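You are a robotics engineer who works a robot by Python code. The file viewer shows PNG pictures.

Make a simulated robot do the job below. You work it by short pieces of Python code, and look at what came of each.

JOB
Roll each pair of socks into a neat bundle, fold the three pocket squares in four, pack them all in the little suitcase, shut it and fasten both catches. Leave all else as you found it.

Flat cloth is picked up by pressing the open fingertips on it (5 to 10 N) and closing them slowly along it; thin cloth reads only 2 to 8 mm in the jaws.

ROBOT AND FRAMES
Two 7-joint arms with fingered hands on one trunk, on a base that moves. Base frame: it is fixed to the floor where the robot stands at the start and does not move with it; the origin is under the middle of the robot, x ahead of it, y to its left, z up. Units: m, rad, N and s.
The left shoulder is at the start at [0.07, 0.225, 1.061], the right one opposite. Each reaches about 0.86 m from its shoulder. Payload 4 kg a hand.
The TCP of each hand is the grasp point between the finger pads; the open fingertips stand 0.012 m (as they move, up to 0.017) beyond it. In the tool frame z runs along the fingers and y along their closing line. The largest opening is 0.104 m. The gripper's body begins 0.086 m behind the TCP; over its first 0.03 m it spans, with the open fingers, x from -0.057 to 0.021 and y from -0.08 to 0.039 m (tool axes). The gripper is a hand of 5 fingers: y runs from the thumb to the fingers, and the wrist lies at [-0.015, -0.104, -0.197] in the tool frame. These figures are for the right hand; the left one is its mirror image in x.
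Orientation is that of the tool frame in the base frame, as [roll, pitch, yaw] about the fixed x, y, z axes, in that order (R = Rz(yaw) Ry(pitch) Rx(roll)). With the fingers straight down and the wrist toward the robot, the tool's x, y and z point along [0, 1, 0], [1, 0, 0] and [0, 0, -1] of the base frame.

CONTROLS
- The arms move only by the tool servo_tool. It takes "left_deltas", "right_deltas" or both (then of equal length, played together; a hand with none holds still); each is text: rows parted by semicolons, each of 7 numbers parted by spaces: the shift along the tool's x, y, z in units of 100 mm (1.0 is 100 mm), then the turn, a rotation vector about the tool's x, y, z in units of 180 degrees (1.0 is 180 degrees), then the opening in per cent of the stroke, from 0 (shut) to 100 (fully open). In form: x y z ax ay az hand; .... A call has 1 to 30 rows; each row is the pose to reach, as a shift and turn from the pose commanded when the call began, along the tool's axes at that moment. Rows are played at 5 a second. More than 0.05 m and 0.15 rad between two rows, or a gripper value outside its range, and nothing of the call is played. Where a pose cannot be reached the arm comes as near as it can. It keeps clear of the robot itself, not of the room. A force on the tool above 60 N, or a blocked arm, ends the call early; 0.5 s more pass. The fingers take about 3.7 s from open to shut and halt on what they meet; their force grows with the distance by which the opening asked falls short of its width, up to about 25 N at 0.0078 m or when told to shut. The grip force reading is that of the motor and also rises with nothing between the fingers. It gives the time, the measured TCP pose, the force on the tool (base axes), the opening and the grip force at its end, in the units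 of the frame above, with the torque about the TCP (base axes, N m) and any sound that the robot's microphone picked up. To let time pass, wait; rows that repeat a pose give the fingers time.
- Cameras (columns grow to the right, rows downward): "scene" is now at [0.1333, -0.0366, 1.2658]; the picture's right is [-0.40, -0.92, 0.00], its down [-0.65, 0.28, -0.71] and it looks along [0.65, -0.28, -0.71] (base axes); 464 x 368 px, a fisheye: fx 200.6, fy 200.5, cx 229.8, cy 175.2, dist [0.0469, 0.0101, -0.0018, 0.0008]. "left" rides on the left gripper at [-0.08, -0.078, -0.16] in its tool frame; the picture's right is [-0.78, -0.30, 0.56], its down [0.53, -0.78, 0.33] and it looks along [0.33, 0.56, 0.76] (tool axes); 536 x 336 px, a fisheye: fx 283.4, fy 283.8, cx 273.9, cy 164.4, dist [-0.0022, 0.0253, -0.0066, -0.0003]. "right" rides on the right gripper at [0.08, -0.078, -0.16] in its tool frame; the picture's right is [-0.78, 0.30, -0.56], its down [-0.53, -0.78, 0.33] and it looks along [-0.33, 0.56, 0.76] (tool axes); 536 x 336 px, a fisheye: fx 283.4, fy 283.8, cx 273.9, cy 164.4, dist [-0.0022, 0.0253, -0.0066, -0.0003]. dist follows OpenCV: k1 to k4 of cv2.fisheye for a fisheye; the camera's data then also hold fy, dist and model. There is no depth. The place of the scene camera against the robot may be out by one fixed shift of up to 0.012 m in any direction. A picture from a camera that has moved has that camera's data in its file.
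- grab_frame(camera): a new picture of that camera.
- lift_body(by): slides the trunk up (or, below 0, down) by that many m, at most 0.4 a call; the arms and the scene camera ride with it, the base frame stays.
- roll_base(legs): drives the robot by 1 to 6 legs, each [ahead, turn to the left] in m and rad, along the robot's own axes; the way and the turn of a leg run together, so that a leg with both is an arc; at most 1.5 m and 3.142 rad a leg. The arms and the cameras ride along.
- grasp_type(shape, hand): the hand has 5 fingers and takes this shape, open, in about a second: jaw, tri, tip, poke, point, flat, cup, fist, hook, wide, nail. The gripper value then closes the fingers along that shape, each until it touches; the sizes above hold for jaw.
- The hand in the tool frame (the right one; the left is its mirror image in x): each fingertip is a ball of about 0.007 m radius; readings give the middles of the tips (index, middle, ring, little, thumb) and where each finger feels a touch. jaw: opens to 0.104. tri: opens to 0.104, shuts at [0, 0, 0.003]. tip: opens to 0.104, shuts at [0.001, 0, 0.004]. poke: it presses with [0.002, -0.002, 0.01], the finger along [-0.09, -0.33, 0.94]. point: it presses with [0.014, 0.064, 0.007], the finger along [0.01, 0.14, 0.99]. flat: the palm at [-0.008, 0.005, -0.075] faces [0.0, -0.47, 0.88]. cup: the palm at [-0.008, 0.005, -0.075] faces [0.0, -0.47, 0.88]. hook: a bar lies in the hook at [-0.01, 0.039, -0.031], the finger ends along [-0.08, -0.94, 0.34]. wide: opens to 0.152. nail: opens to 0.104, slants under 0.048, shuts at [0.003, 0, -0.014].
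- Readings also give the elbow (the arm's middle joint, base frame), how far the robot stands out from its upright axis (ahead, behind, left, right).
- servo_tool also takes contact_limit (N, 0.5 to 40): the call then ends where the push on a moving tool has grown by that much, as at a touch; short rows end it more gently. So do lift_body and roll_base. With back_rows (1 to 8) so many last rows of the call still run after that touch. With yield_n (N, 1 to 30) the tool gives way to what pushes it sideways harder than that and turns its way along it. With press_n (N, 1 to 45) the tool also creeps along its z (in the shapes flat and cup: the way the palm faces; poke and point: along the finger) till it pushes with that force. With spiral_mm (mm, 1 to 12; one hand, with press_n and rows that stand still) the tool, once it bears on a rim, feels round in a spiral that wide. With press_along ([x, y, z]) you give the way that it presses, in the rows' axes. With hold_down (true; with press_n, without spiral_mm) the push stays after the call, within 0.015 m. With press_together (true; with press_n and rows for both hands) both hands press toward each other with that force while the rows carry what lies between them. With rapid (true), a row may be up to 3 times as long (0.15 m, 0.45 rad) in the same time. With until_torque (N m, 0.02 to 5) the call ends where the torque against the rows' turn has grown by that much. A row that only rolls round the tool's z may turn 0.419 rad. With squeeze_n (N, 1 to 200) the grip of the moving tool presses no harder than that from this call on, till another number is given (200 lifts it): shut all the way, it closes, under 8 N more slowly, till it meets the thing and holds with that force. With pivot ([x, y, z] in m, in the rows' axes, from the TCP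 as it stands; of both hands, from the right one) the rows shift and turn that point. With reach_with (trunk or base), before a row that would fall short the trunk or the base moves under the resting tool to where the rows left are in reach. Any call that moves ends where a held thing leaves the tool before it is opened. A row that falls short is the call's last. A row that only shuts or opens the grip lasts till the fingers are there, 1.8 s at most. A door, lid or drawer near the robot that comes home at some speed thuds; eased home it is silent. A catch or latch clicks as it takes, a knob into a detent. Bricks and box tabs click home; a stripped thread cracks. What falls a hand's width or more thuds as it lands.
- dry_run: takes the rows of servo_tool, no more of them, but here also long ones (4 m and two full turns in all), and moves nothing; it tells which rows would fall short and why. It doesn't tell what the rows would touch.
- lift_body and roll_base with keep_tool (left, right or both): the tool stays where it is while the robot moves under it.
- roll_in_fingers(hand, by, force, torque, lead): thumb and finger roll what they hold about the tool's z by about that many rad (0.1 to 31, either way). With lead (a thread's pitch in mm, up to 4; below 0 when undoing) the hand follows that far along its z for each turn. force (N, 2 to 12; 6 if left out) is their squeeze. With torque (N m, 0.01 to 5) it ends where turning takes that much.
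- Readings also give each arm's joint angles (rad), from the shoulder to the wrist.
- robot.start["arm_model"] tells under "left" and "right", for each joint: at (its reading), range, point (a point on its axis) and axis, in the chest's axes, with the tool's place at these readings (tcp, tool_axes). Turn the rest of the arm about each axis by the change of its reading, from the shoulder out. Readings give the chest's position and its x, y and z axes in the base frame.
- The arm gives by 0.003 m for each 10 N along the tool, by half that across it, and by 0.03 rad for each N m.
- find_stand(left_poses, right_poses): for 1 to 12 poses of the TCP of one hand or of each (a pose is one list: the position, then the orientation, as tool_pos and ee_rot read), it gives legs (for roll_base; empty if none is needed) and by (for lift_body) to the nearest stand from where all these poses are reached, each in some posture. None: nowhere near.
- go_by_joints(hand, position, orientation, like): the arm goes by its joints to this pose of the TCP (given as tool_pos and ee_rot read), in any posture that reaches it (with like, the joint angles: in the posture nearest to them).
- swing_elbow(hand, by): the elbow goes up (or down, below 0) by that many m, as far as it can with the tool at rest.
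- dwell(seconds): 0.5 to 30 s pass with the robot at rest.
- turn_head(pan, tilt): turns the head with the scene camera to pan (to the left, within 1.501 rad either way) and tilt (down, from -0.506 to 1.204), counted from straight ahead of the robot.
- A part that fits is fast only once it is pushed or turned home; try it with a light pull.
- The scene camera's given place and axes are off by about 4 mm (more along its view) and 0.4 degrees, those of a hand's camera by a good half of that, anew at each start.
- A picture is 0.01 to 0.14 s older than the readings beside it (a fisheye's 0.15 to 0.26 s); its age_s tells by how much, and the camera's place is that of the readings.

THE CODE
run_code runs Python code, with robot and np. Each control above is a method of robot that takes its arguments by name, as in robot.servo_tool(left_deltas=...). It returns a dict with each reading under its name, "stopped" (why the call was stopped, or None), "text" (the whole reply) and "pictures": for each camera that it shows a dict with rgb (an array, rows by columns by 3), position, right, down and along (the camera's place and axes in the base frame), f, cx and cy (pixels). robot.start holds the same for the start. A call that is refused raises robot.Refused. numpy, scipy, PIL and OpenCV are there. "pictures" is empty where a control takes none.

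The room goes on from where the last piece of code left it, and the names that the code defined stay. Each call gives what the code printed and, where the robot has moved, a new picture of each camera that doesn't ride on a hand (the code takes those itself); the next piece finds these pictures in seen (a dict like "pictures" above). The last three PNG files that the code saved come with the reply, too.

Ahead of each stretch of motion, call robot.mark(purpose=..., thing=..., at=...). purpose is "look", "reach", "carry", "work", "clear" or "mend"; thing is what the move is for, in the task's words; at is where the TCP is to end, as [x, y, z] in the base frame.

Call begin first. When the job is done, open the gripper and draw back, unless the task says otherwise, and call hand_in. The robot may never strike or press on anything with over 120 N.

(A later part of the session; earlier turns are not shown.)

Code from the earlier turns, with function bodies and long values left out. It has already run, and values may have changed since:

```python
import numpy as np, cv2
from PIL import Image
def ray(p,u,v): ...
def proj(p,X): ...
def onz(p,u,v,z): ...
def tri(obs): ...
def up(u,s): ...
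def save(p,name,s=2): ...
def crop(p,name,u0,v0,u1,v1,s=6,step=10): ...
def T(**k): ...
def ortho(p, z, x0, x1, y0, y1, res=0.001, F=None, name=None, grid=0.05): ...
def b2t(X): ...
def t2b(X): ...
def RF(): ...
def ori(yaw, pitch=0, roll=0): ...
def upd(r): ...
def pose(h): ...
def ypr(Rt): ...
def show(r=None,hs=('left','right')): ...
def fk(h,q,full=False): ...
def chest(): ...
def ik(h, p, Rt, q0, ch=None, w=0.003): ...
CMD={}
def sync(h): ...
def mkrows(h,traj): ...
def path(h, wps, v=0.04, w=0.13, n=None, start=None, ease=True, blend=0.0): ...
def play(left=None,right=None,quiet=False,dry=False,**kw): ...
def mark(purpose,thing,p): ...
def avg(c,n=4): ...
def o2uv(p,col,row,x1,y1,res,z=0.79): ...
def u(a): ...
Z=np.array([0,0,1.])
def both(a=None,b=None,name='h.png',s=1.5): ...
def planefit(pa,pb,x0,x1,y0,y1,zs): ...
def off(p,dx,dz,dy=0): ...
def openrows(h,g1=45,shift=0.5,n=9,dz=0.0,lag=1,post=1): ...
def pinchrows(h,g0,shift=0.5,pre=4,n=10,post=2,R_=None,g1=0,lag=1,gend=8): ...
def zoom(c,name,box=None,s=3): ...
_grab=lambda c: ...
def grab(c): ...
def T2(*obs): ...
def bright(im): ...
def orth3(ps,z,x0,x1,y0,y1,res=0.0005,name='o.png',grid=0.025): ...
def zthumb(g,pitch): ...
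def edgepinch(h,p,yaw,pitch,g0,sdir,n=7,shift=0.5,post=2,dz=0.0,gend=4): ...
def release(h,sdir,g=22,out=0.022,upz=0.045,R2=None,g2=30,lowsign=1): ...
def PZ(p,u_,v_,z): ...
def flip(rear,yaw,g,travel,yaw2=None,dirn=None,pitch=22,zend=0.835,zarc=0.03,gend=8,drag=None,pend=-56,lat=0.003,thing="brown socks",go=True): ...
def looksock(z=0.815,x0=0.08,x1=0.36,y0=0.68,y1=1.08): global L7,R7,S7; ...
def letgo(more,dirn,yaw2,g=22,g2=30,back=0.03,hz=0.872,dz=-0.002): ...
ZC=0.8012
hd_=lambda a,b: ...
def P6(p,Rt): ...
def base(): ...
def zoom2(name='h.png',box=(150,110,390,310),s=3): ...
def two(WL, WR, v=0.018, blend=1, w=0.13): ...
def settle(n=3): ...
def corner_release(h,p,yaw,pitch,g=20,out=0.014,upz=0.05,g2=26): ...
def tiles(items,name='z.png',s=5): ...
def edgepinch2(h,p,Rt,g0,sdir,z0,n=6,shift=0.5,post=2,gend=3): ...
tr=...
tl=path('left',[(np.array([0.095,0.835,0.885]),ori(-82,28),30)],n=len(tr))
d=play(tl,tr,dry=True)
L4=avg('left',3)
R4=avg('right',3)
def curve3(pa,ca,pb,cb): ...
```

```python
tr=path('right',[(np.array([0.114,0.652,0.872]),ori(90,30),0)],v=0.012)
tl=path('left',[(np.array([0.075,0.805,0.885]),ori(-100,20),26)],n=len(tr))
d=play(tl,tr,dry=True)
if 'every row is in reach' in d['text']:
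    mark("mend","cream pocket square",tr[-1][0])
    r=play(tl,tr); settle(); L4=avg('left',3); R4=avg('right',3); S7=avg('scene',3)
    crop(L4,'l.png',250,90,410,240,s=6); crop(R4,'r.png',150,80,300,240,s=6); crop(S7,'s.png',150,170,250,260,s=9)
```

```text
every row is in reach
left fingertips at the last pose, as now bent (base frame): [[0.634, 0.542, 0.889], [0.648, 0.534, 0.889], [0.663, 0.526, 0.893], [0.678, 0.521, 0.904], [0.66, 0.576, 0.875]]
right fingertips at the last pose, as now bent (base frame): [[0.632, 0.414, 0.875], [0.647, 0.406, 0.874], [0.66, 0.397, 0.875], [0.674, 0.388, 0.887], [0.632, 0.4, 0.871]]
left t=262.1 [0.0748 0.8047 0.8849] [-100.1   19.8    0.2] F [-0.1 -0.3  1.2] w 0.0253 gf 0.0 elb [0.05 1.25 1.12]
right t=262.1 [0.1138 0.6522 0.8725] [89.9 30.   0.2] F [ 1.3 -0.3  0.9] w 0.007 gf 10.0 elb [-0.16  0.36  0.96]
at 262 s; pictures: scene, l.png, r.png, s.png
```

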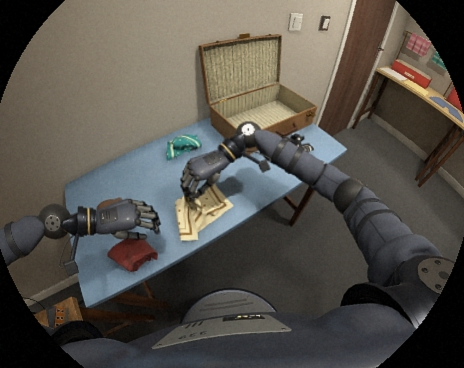

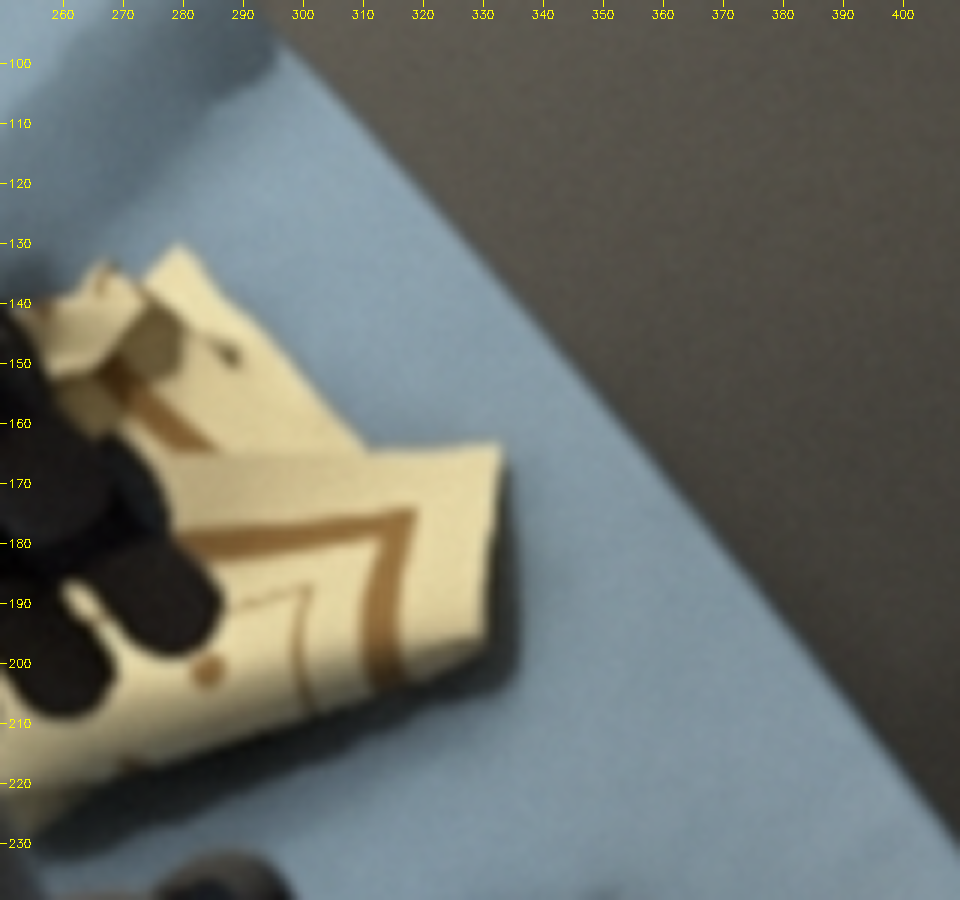

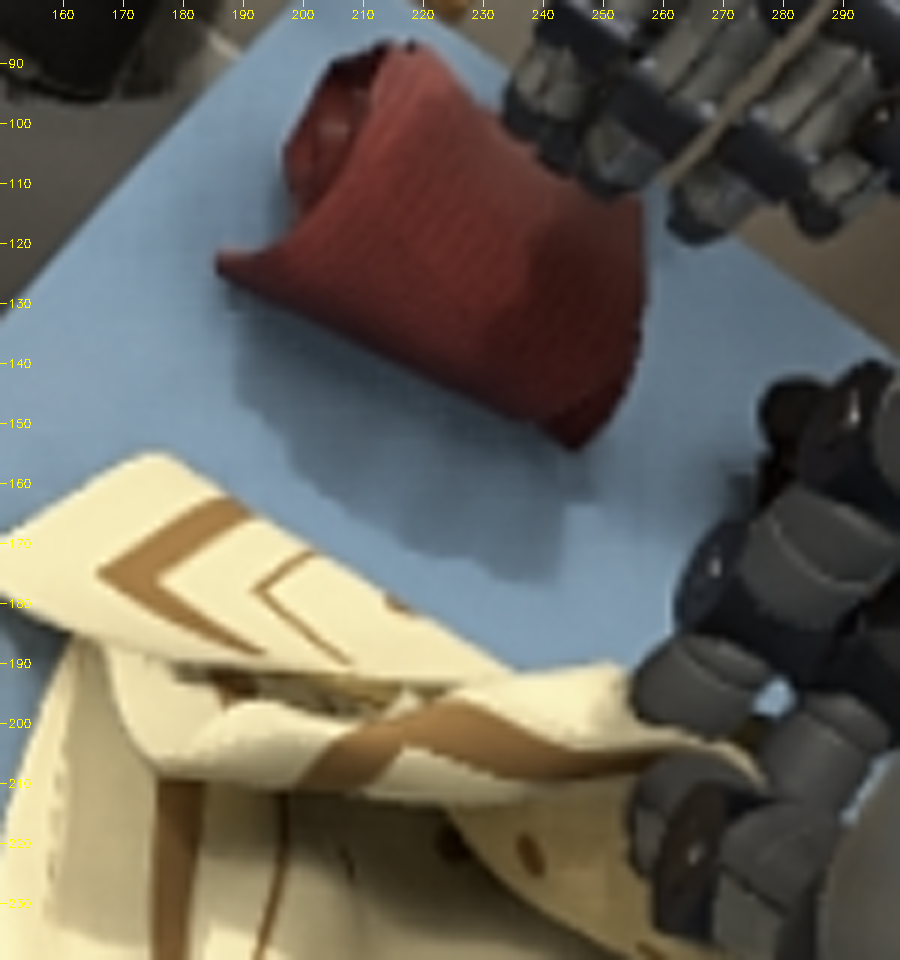

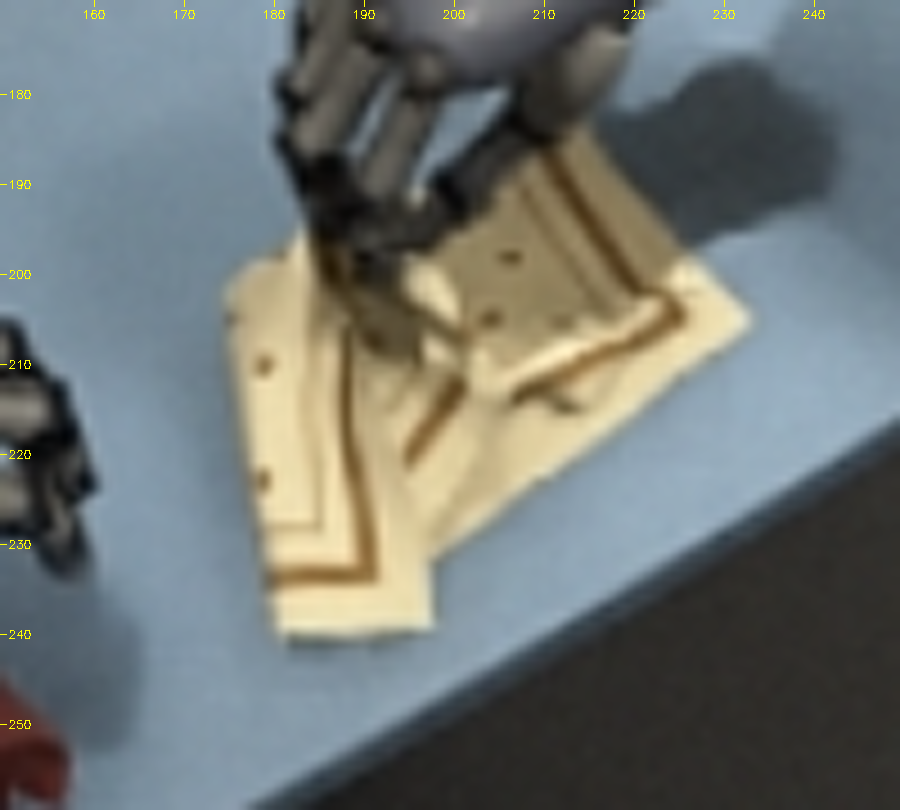

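```python
tr=path('right',[(np.array([0.115,0.615,0.856]),ori(89,32),0),(np.array([0.116,0.590,0.83]),ori(88,33),0)],v=0.012,blend=1)
d=play(right=tr,dry=True)
if 'every row is in reach' in d['text']:
    mark("work","cream pocket square",tr[-1][0])
    r=play(right=tr); settle(); L4=avg('left',3); R4=avg('right',3); S7=avg('scene',3)
    tiles([(L4,(220,90,360,220)),(R4,(140,110,300,270))],s=5)
    orth3([L4,S7,R4],0.81,-0.02,0.24,0.5,0.80,res=0.0006,grid=0.05)
```

```text
every row is in reach
right fingertips at the last pose, as now bent (base frame): [[0.612, 0.355, 0.834], [0.627, 0.347, 0.833], [0.641, 0.337, 0.833], [0.653, 0.327, 0.845], [0.612, 0.342, 0.829]]
right t=264.2 [0.1164 0.5899 0.8299] [87.9 33.   0.1] F [ 0.1 -0.8  0.8] w 0.007 gf 9.9 elb [-0.18  0.35  0.95]
at 264 s; pictures: scene, z.png, o.png
```

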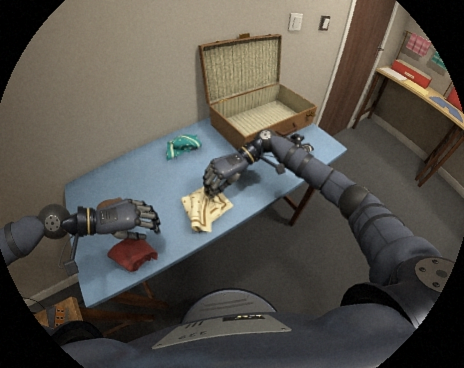

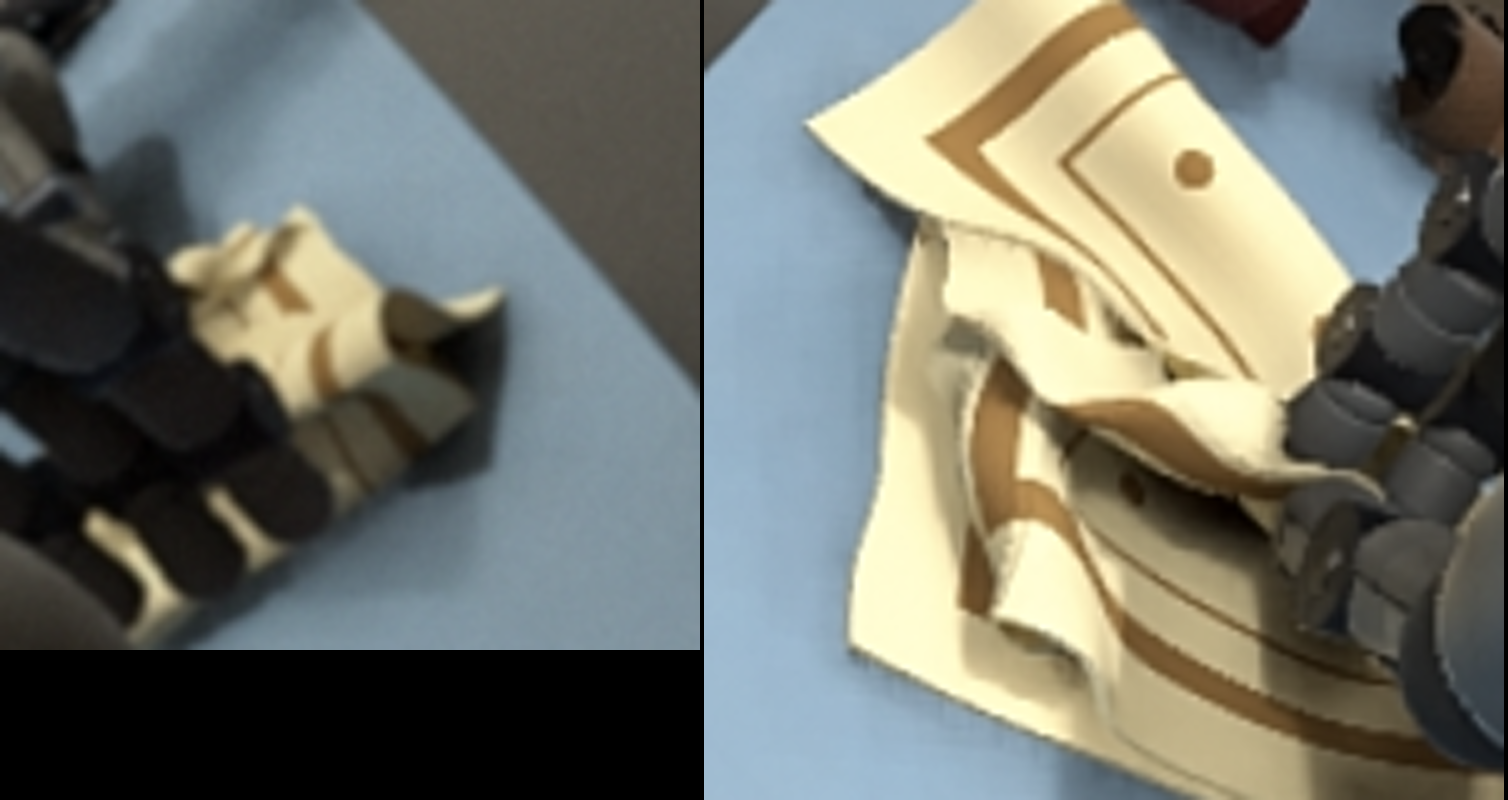

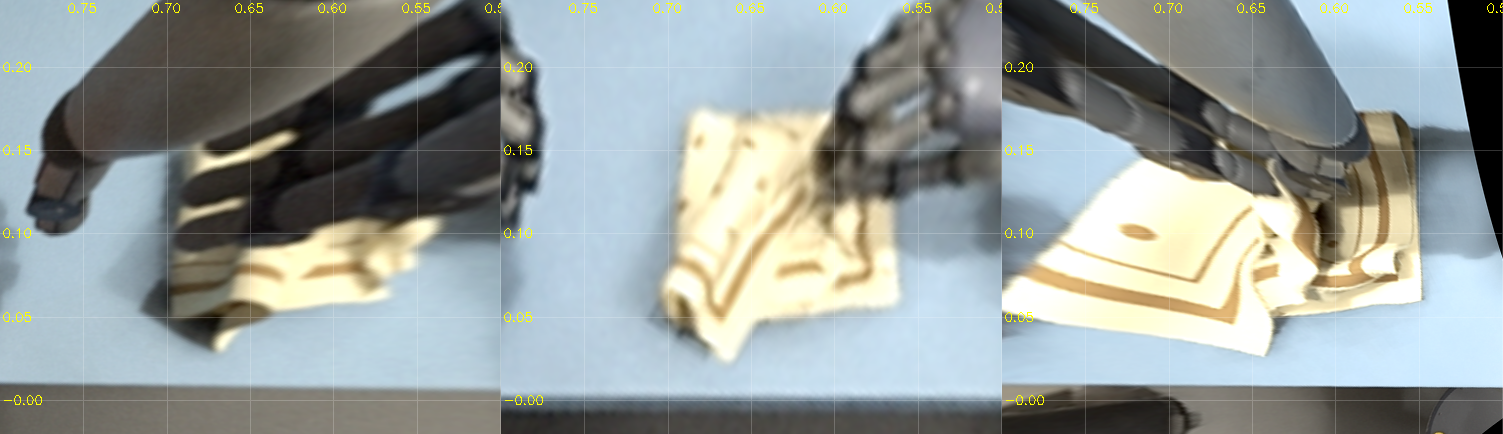

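```python
p=CMD['right'][0]+np.array([0.0,-0.004,-0.004])
tr=[(p,ori(88,33),0)]+corner_release('right',p,88,33,g=20,out=0.022,upz=0.04,g2=28)
tl=path('left',[(np.array([0.085,0.81,0.915]),ori(-105,10),26)],n=len(tr))
mark("clear","cream pocket square",tr[-1][0])
r=play(right=tr); settle(); L4=avg('left',3); R4=avg('right',3); S7=avg('scene',3)
crop(L4,'l.png',240,100,340,230,s=8); crop(R4,'r.png',140,100,300,260,s=7); crop(S7,'s.png',170,175,245,245,s=12)
```

```text
right t=266.4 [0.1145 0.5532 0.8723] [87.9 24.9 -0.2] F [ 1.3 -0.5 -1.2] w 0.0291 gf 0.0 elb [-0.18  0.33  0.98]
at 266 s; pictures: scene, l.png, r.png, s.png
```

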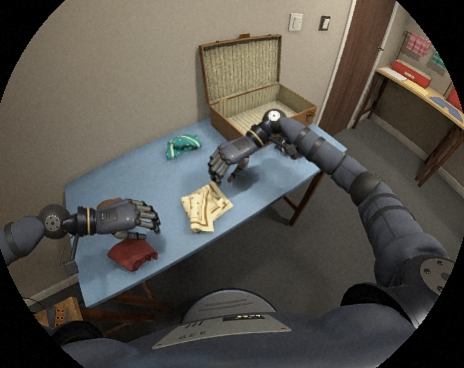

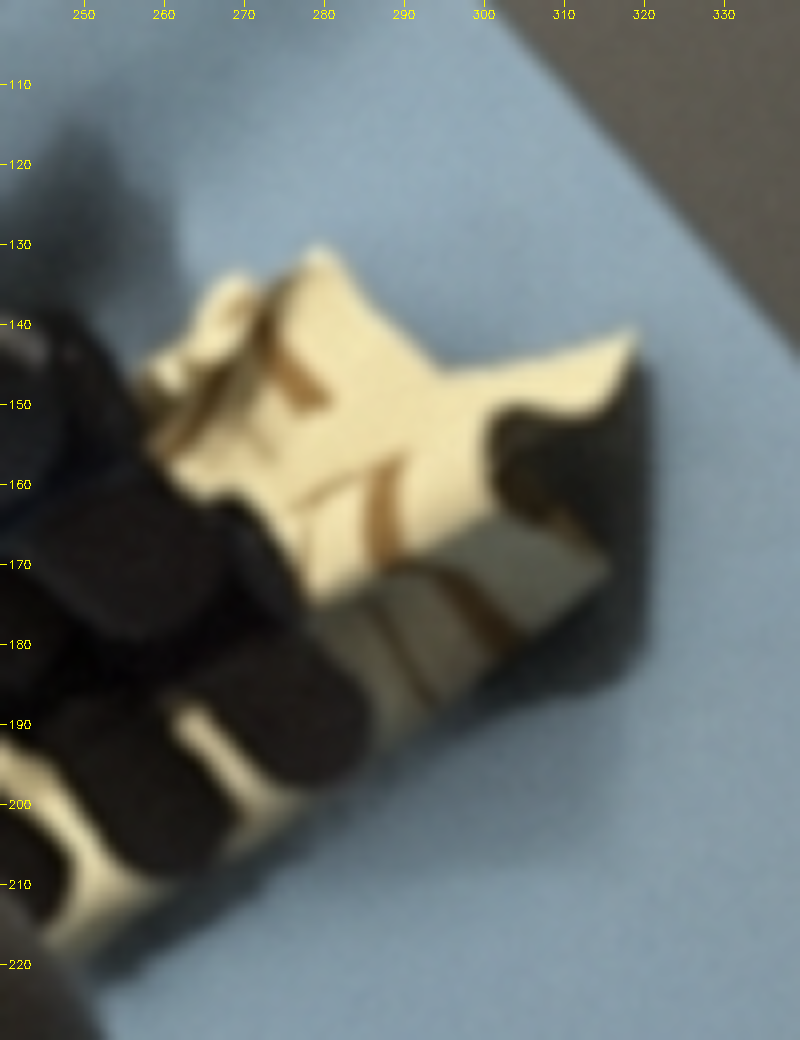

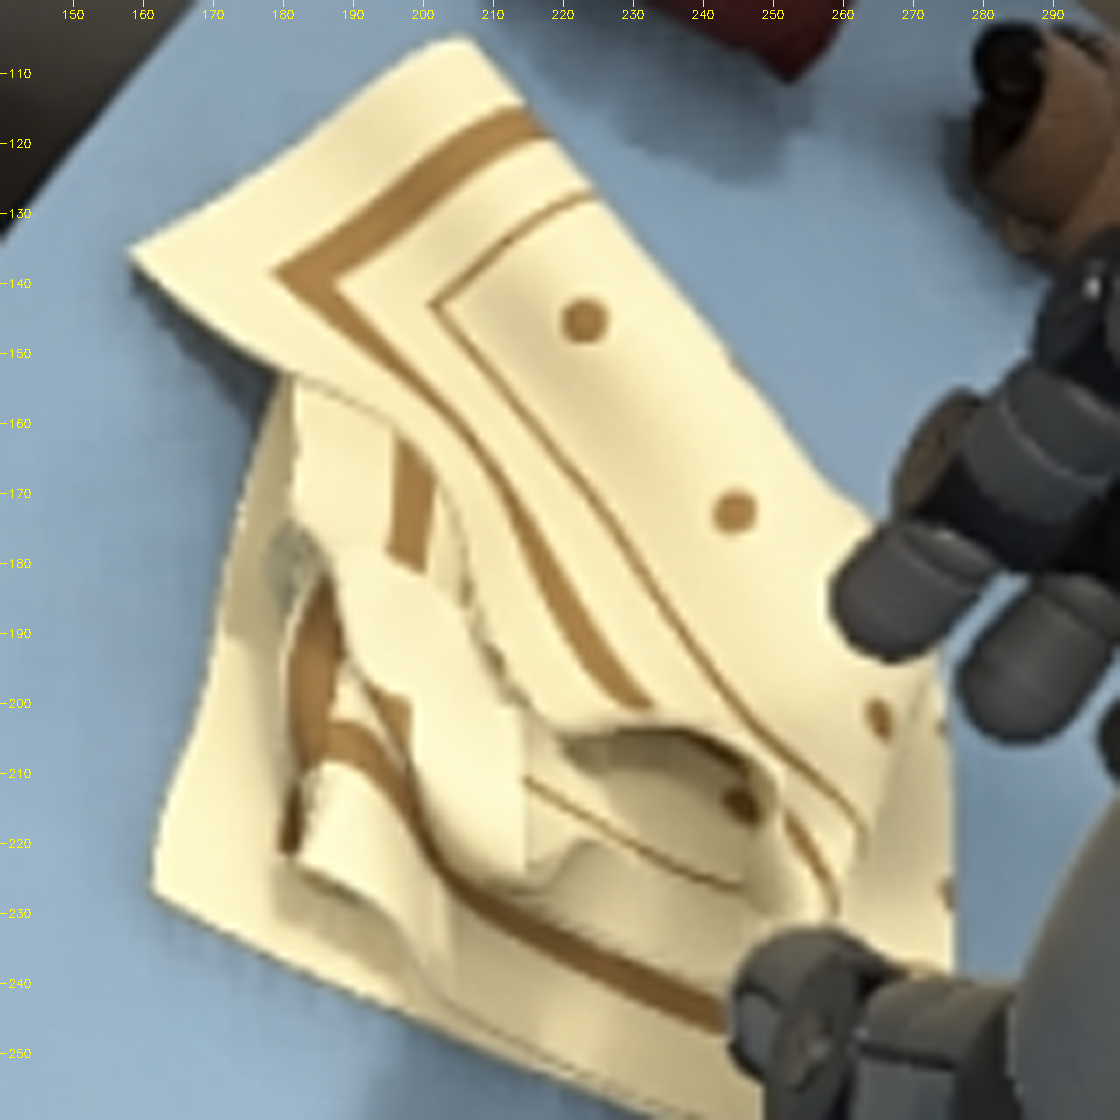

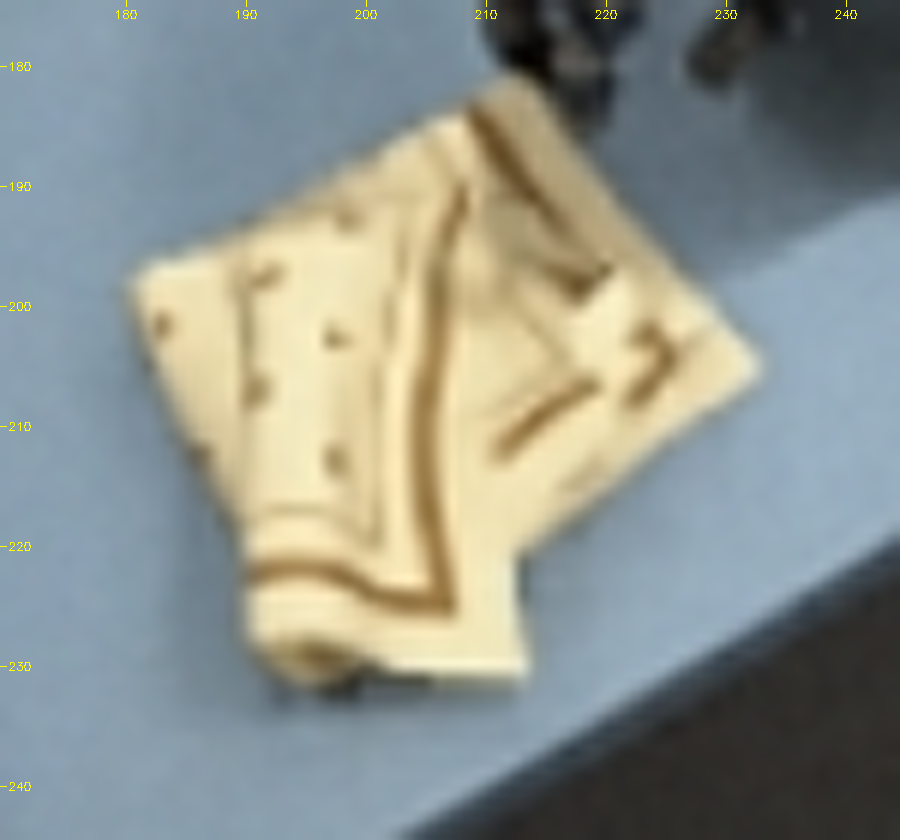

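```python
print('tip'); T2((R4,158,135.5),(L4,319,140.5),(S7,213.5,231))
print('stripe corner'); T2((R4,179,138.5),(S7,207.5,225.5))
print('long edge'); curve3(R4,[(168,129.5),(178,123),(188,115),(197,108),(205,104.5)],L4,[(319,141),(316,148),(313,151),(308,150.5),(303,150.5),(300.5,154),(300.5,159),(304,164),(310,167),(315,170)])
print('short edge'); curve3(R4,[(168,144.5),(180,152),(195,160),(204,175),(210,194),(218,203)],S7,[(213.5,231),(212.7,222),(211.5,214),(210.5,206),(210,198),(210,192)])
print('dots'); T2((R4,223,145.5),(S7,197.5,213)); T2((R4,244.5,172.5),(S7,197.5,202.7))
print('inner'); T2((R4,198,199),(S7,219.5,206.5)); PZ(R4,161,227,ZC)
```

```text
tip
[0.0231 0.6539 0.8059] [0.0013 0.0024 0.0021]
stripe corner
[0.0435 0.6618 0.8103] [0.0006 0.0006]
long edge
[0.0281 0.6624 0.8115] 0.0
[0.0334 0.6746 0.817 ] 0.0
[0.0379 0.685  0.8258] 0.0
[0.0419 0.6913 0.8356] 0.0
[0.0472 0.6982 0.841 ] 0.0
short edge
[0.0363 0.6483 0.806 ] 0.0001
[0.05   0.6415 0.8113] 0.0001
[0.0659 0.6342 0.8184] 0.0001
[0.0806 0.6275 0.8138] 0.0001
[0.0956 0.6208 0.8025] 0.0001
[0.1062 0.6152 0.8026] 0.0001
dots
[0.0861 0.6686 0.828 ] [0.0001 0.0001]
[0.1181 0.6512 0.8254] [0.0001 0.0001]
inner
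[0.0813 0.5987 0.8086] [0.0021 0.0021]
[0.0625 0.5578 0.8012]
at 266 s; pictures: none, as the robot has not moved
```

```python
Rt=ori(63,2); p=np.array([0.0231,0.6539,0.815])+0.016*u(-27)+0.0175*u(63)
tr=path('right',[(np.array([0.06,0.63,0.865]),ori(70,10),16),(p+0.02*Z,Rt,15),(p,Rt,15)],v=0.02,blend=0.7)
tl=path('left',[(np.array([0.10,0.83,0.92]),ori(-95,12),26)],n=len(tr))
d=play(right=tr,dry=True)
if 'every row is in reach' in d['text']:
    mark("mend","cream pocket square's outer corner",p)
    r=play(right=tr,quiet=True)
    r=play(right=pinchrows('right',15,shift=0.3,n=6,gend=3,pre=3,R_=Rt),press_n=6,squeeze_n=10)
    Ra=grab('right'); q=CMD['right'][0].copy()
    r=play(right=path('right',[(q+[0.002,-0.004,0.018],ori(66,4),0),(np.array([0.062,0.635,0.85]),ori(76,8),0)],v=0.014,blend=0.7)); settle()
    Rb=grab('right'); Lb=grab('left'); S7=grab('scene')
    tiles([(Ra,(190,140,330,290)),(Rb,(190,140,330,290)),(S7,(165,165,250,255))],s=4)
```

```text
every row is in reach
right fingertips at the last pose, as now bent (base frame): [[0.585, 0.454, 0.812], [0.595, 0.441, 0.812], [0.607, 0.43, 0.816], [0.618, 0.42, 0.828], [0.556, 0.42, 0.811]]
right t=271.8 [0.0469 0.6663 0.8132] [63.3  2.1 -0.2] F [ 0.6 -1.   6.8] w 0.0038 gf 10.1 elb [-0.19  0.33  0.98]
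STOPPED: stopped in row 4 (right hand): the held thing left the tool; the commanded pose is now the measured one
right t=272.8 [0.0556 0.6488 0.8374] [70.2  5.9  0.3] F [-1.1  0.7 -0.3] w 0.0 gf 5.9 elb [-0.2   0.32  0.99]
at 273 s; pictures: scene, z.png
```

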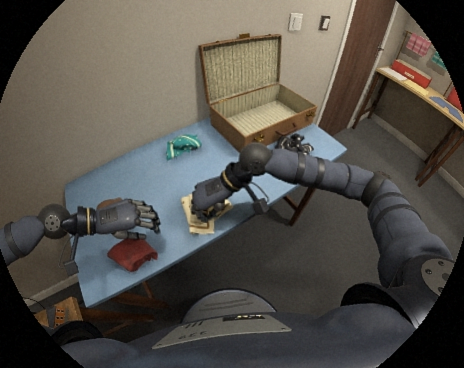

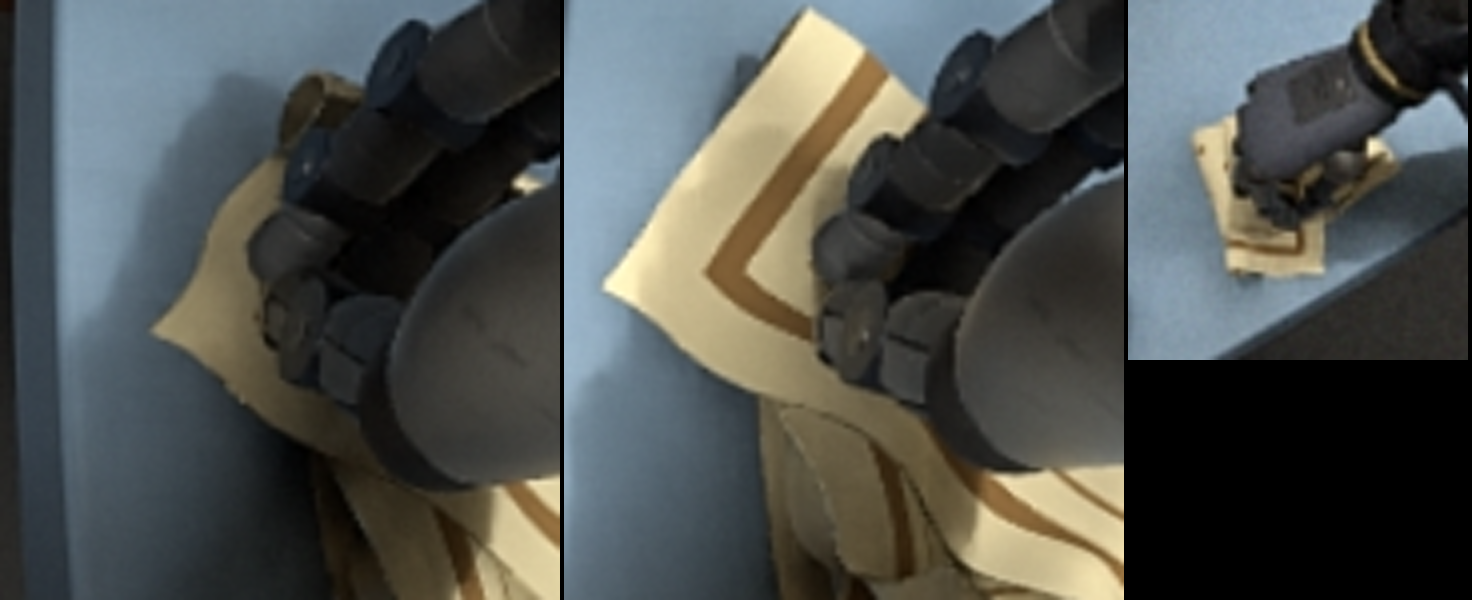

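```python
tr=path('right',[(np.array([0.075,0.61,0.875]),ori(76,10),10),(np.array([0.13,0.50,0.90]),ori(80,18),26)],v=0.03,blend=1)
mark("clear","cream pocket square",tr[-1][0])
r=play(right=tr); settle(); L4=avg('left',3); R4=avg('right',3); S7=avg('scene',3)
crop(L4,'l.png',260,120,340,200,s=8); crop(R4,'r.png',140,80,280,220,s=7); crop(S7,'s.png',170,175,245,245,s=12)
for yaw,pt in ((-55,45),(-65,45),(-45,40)):
    print(yaw,pt); 
    play(left=path('left',[(np.array([0.02,0.705,0.84]),ori(yaw,pt),20),(np.array([0.045,0.675,0.824]),ori(yaw,pt),20),(np.array([0.06,0.64,0.85]),ori(yaw+8,pt),0),(np.array([0.072,0.59,0.832]),ori(yaw+20,pt),0)]),dry=True)
```

```text
right t=274.9 [0.13   0.5001 0.9004] [80.  18.2 -0.1] F [1.1 0.3 0.2] w 0.0283 gf 0.1 elb [-0.19  0.31  1.01]
-55 45
left hand would fall short: row 4, 5, 6, 7 (row 4: joint 4 at its end (1 is at the shoulder); short by 0.009 m and 0.07 rad; another posture of the arm reaches the last pose; with reach_with the robot looks for a place from which the rows are in reach)
left fingertips at the last pose, as now bent (base frame): [[0.577, 0.34, 0.844], [0.591, 0.35, 0.843], [0.604, 0.361, 0.848], [0.612, 0.375, 0.858], [0.565, 0.369, 0.814]]
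-65 45
every row is in reach
left fingertips at the last pose, as now bent (base frame): [[0.574, 0.339, 0.844], [0.589, 0.347, 0.843], [0.604, 0.355, 0.848], [0.615, 0.368, 0.858], [0.567, 0.37, 0.814]]
-45 40
left hand would fall short: row 3, 4, 5, 6, 7, 8, 9, 10, 11, 12, 13 (row 3: joint 4 at its end (1 is at the shoulder); short by 0.004 m and 0.035 rad; another posture of the arm reaches the last pose; with reach_with the robot looks for a place from which the rows are in reach)
left fingertips at the last pose, as now bent (base frame): [[0.581, 0.34, 0.842], [0.593, 0.353, 0.842], [0.604, 0.365, 0.846], [0.61, 0.38, 0.857], [0.562, 0.368, 0.815]]
at 275 s; pictures: scene, l.png, r.png, s.png
```

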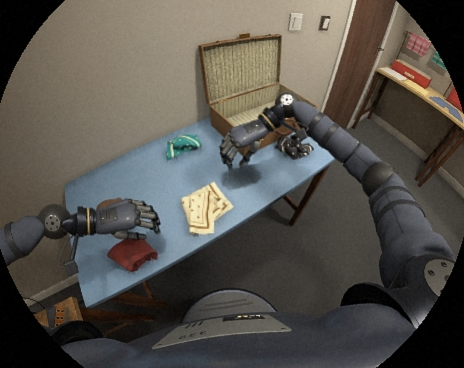

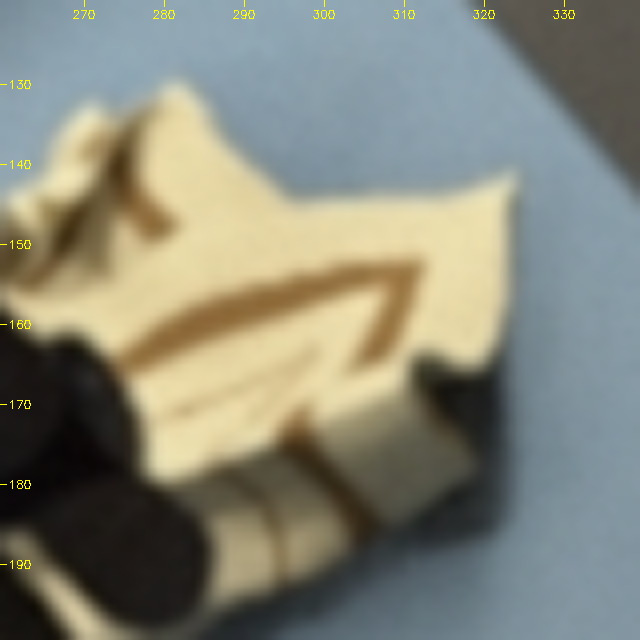

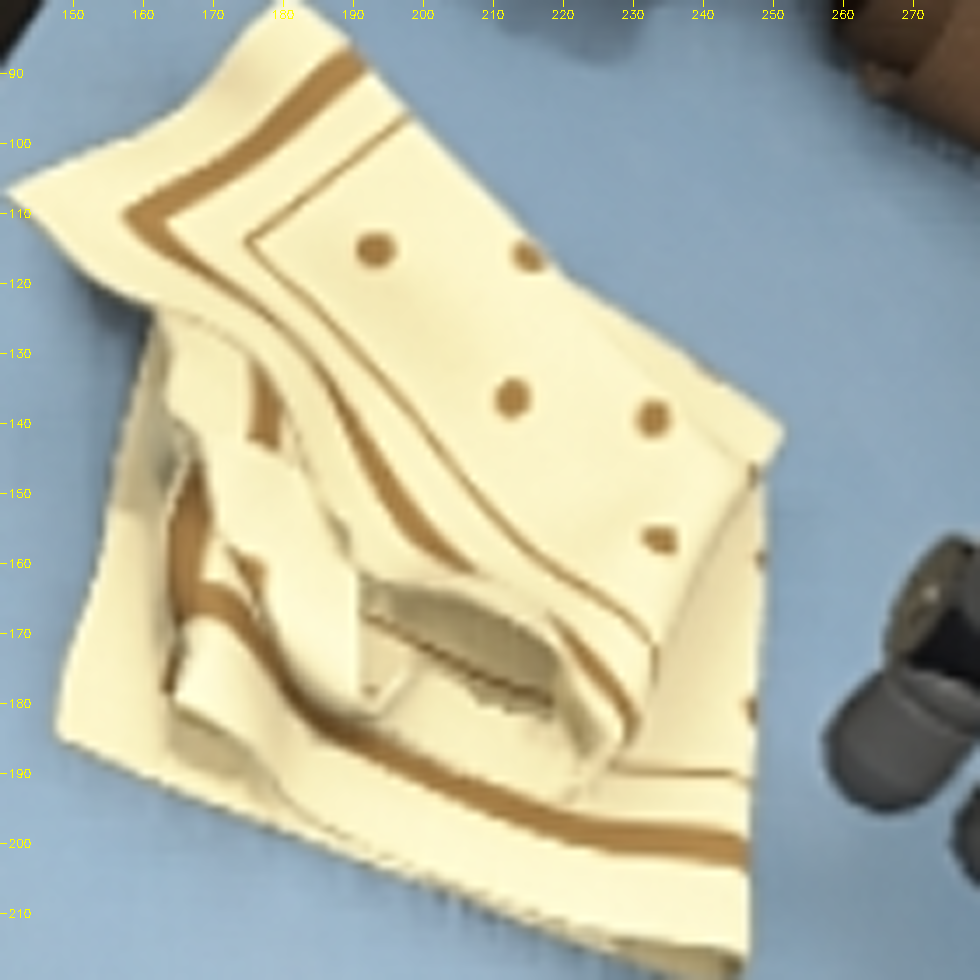

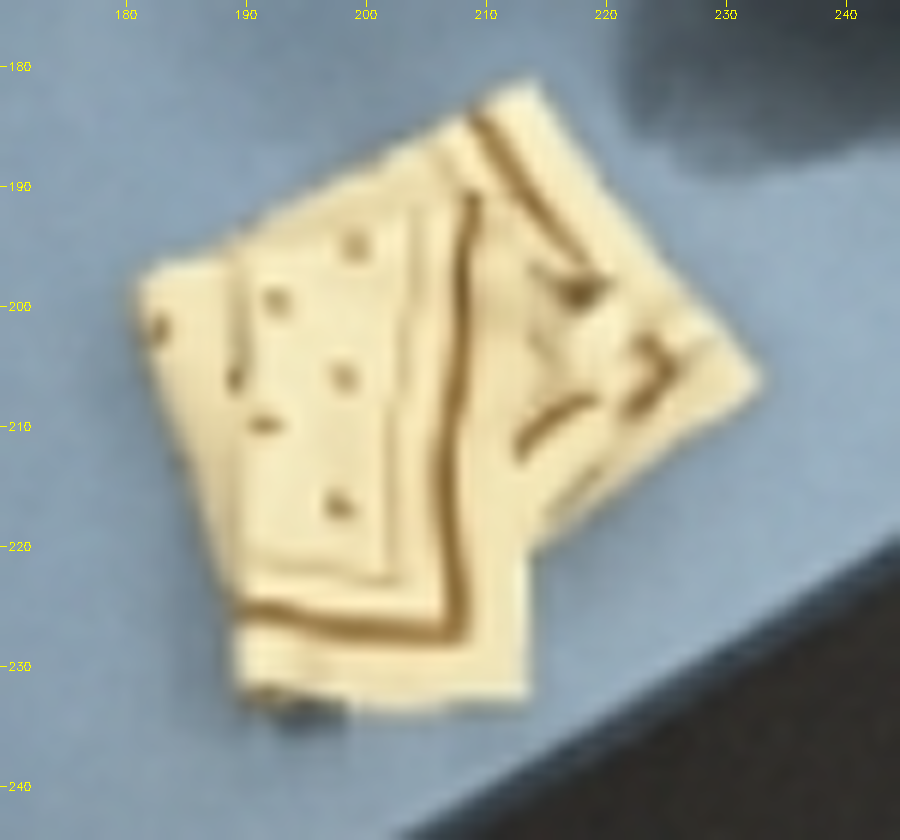

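```python
L4=avg('left'); R4=avg('right'); S7=avg('scene')
both(L4,R4)
Image.fromarray(cv2.resize(S7['rgb'],None,fx=3,fy=3,interpolation=cv2.INTER_CUBIC)).save('s.png')
orth3([S7,L4,R4],0.803,-0.03,0.25,0.5,0.78,res=0.0005)
print(pose('left'),pose('right'),base())
```

```text
(array([0.07499145, 0.80463833, 0.885     ]), Rotation.from_matrix(array([[ 0.98454751, -0.16562755, -0.05686579],
                            [-0.17509199, -0.92549234, -0.33586713],
                            [ 0.003     ,  0.34063389, -0.94019123]]))) (array([0.12998803, 0.50006329, 0.9004    ]), Rotation.from_matrix(array([[-0.98479541,  0.16440483,  0.0561164 ],
                            [ 0.17370665,  0.93565609,  0.30720299],
                            [-0.002     ,  0.31227989, -0.94998804]]))) [-0.3029  0.8061 -0.451 ]
at 275 s; pictures: h.png, s.png, o.png
```

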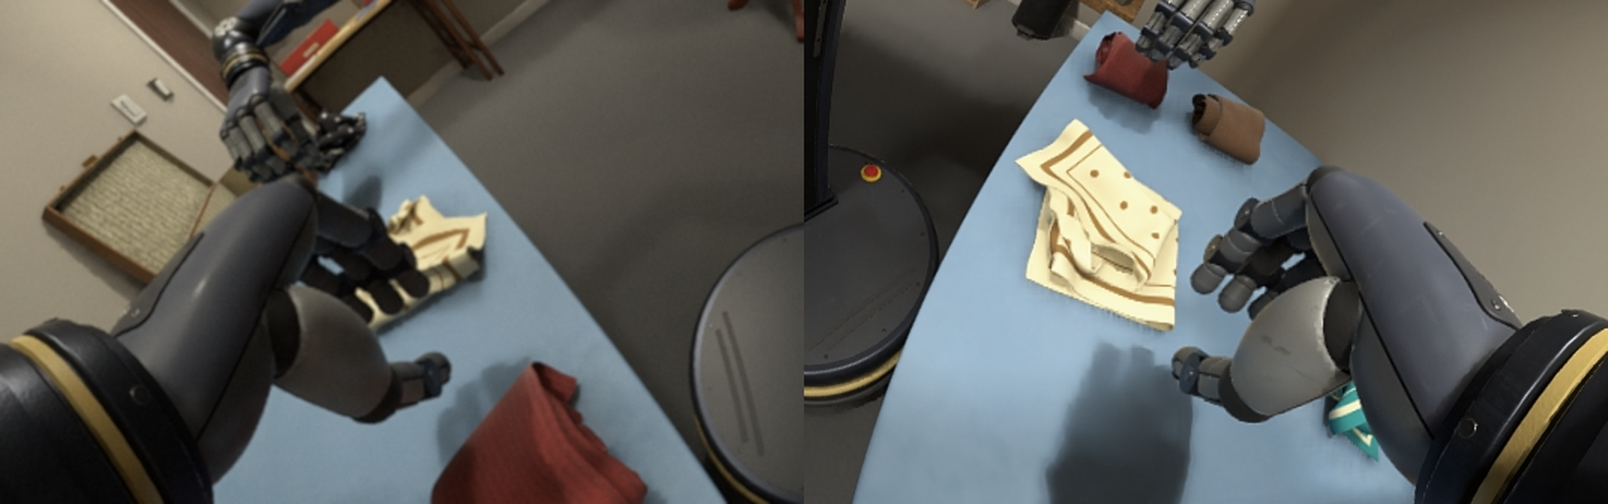

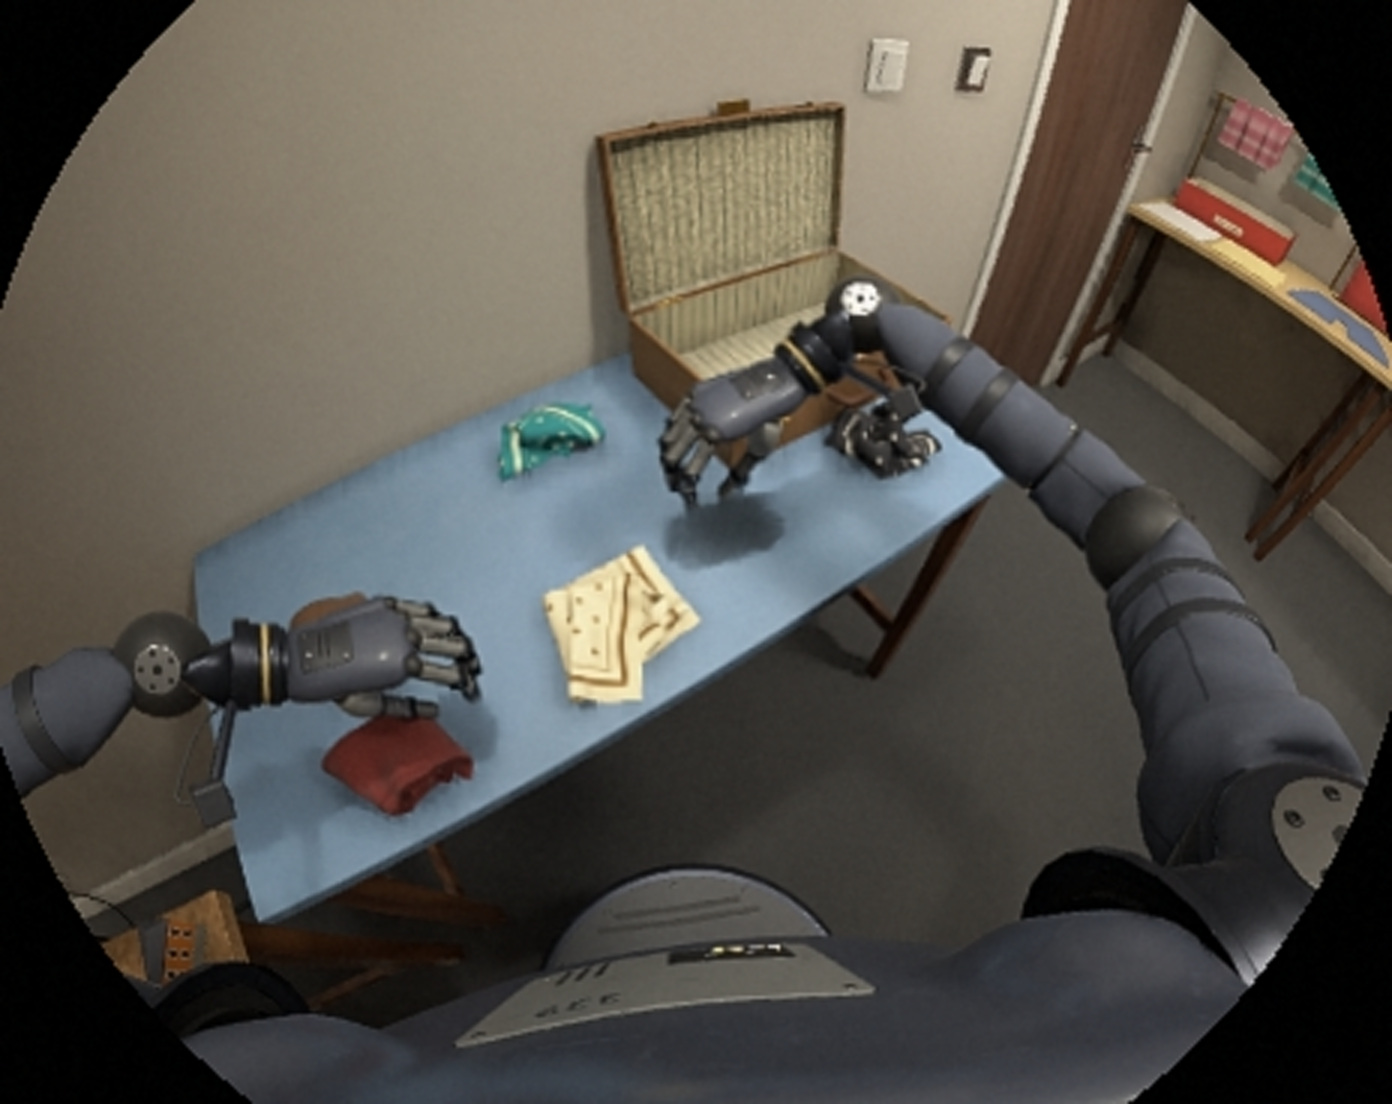

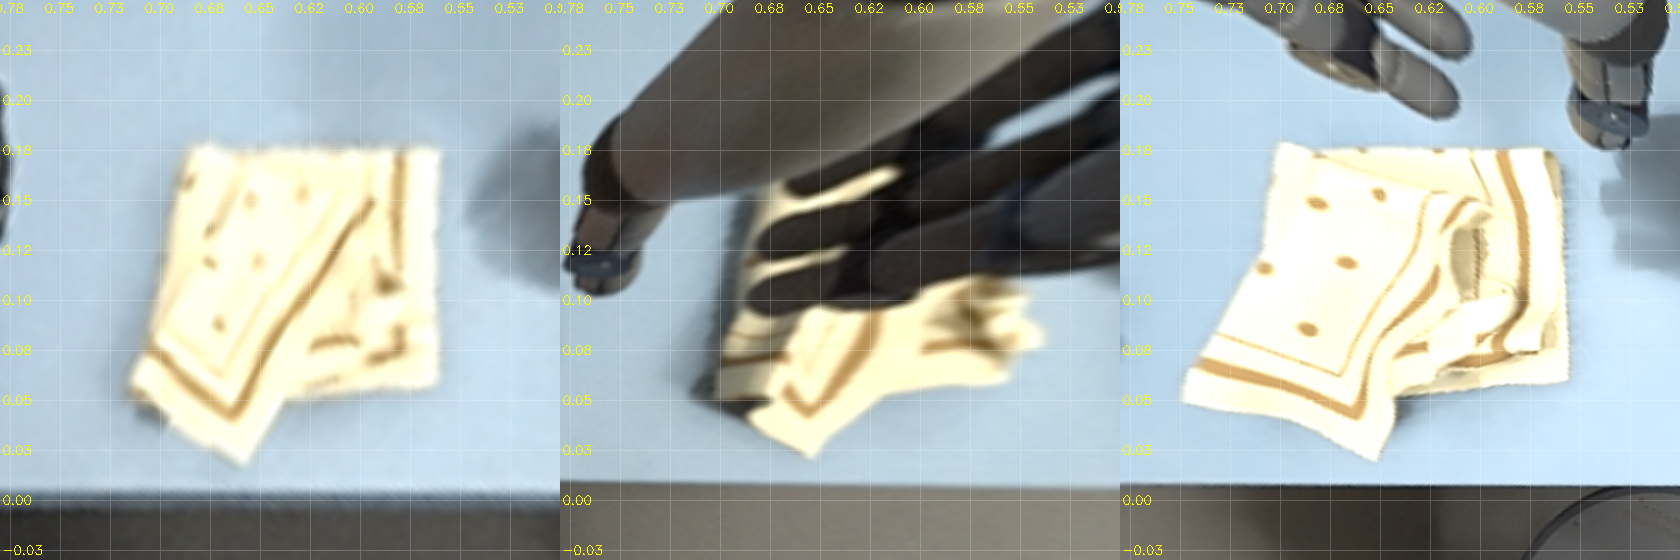

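```python
crop(R4,'a.png',130,70,260,230,s=7,step=10)
crop(L4,'b.png',225,115,335,225,s=9,step=10)
crop(S7,'c.png',170,172,245,245,s=12,step=10)
```

```text
at 275 s; pictures: a.png, b.png, c.png
```

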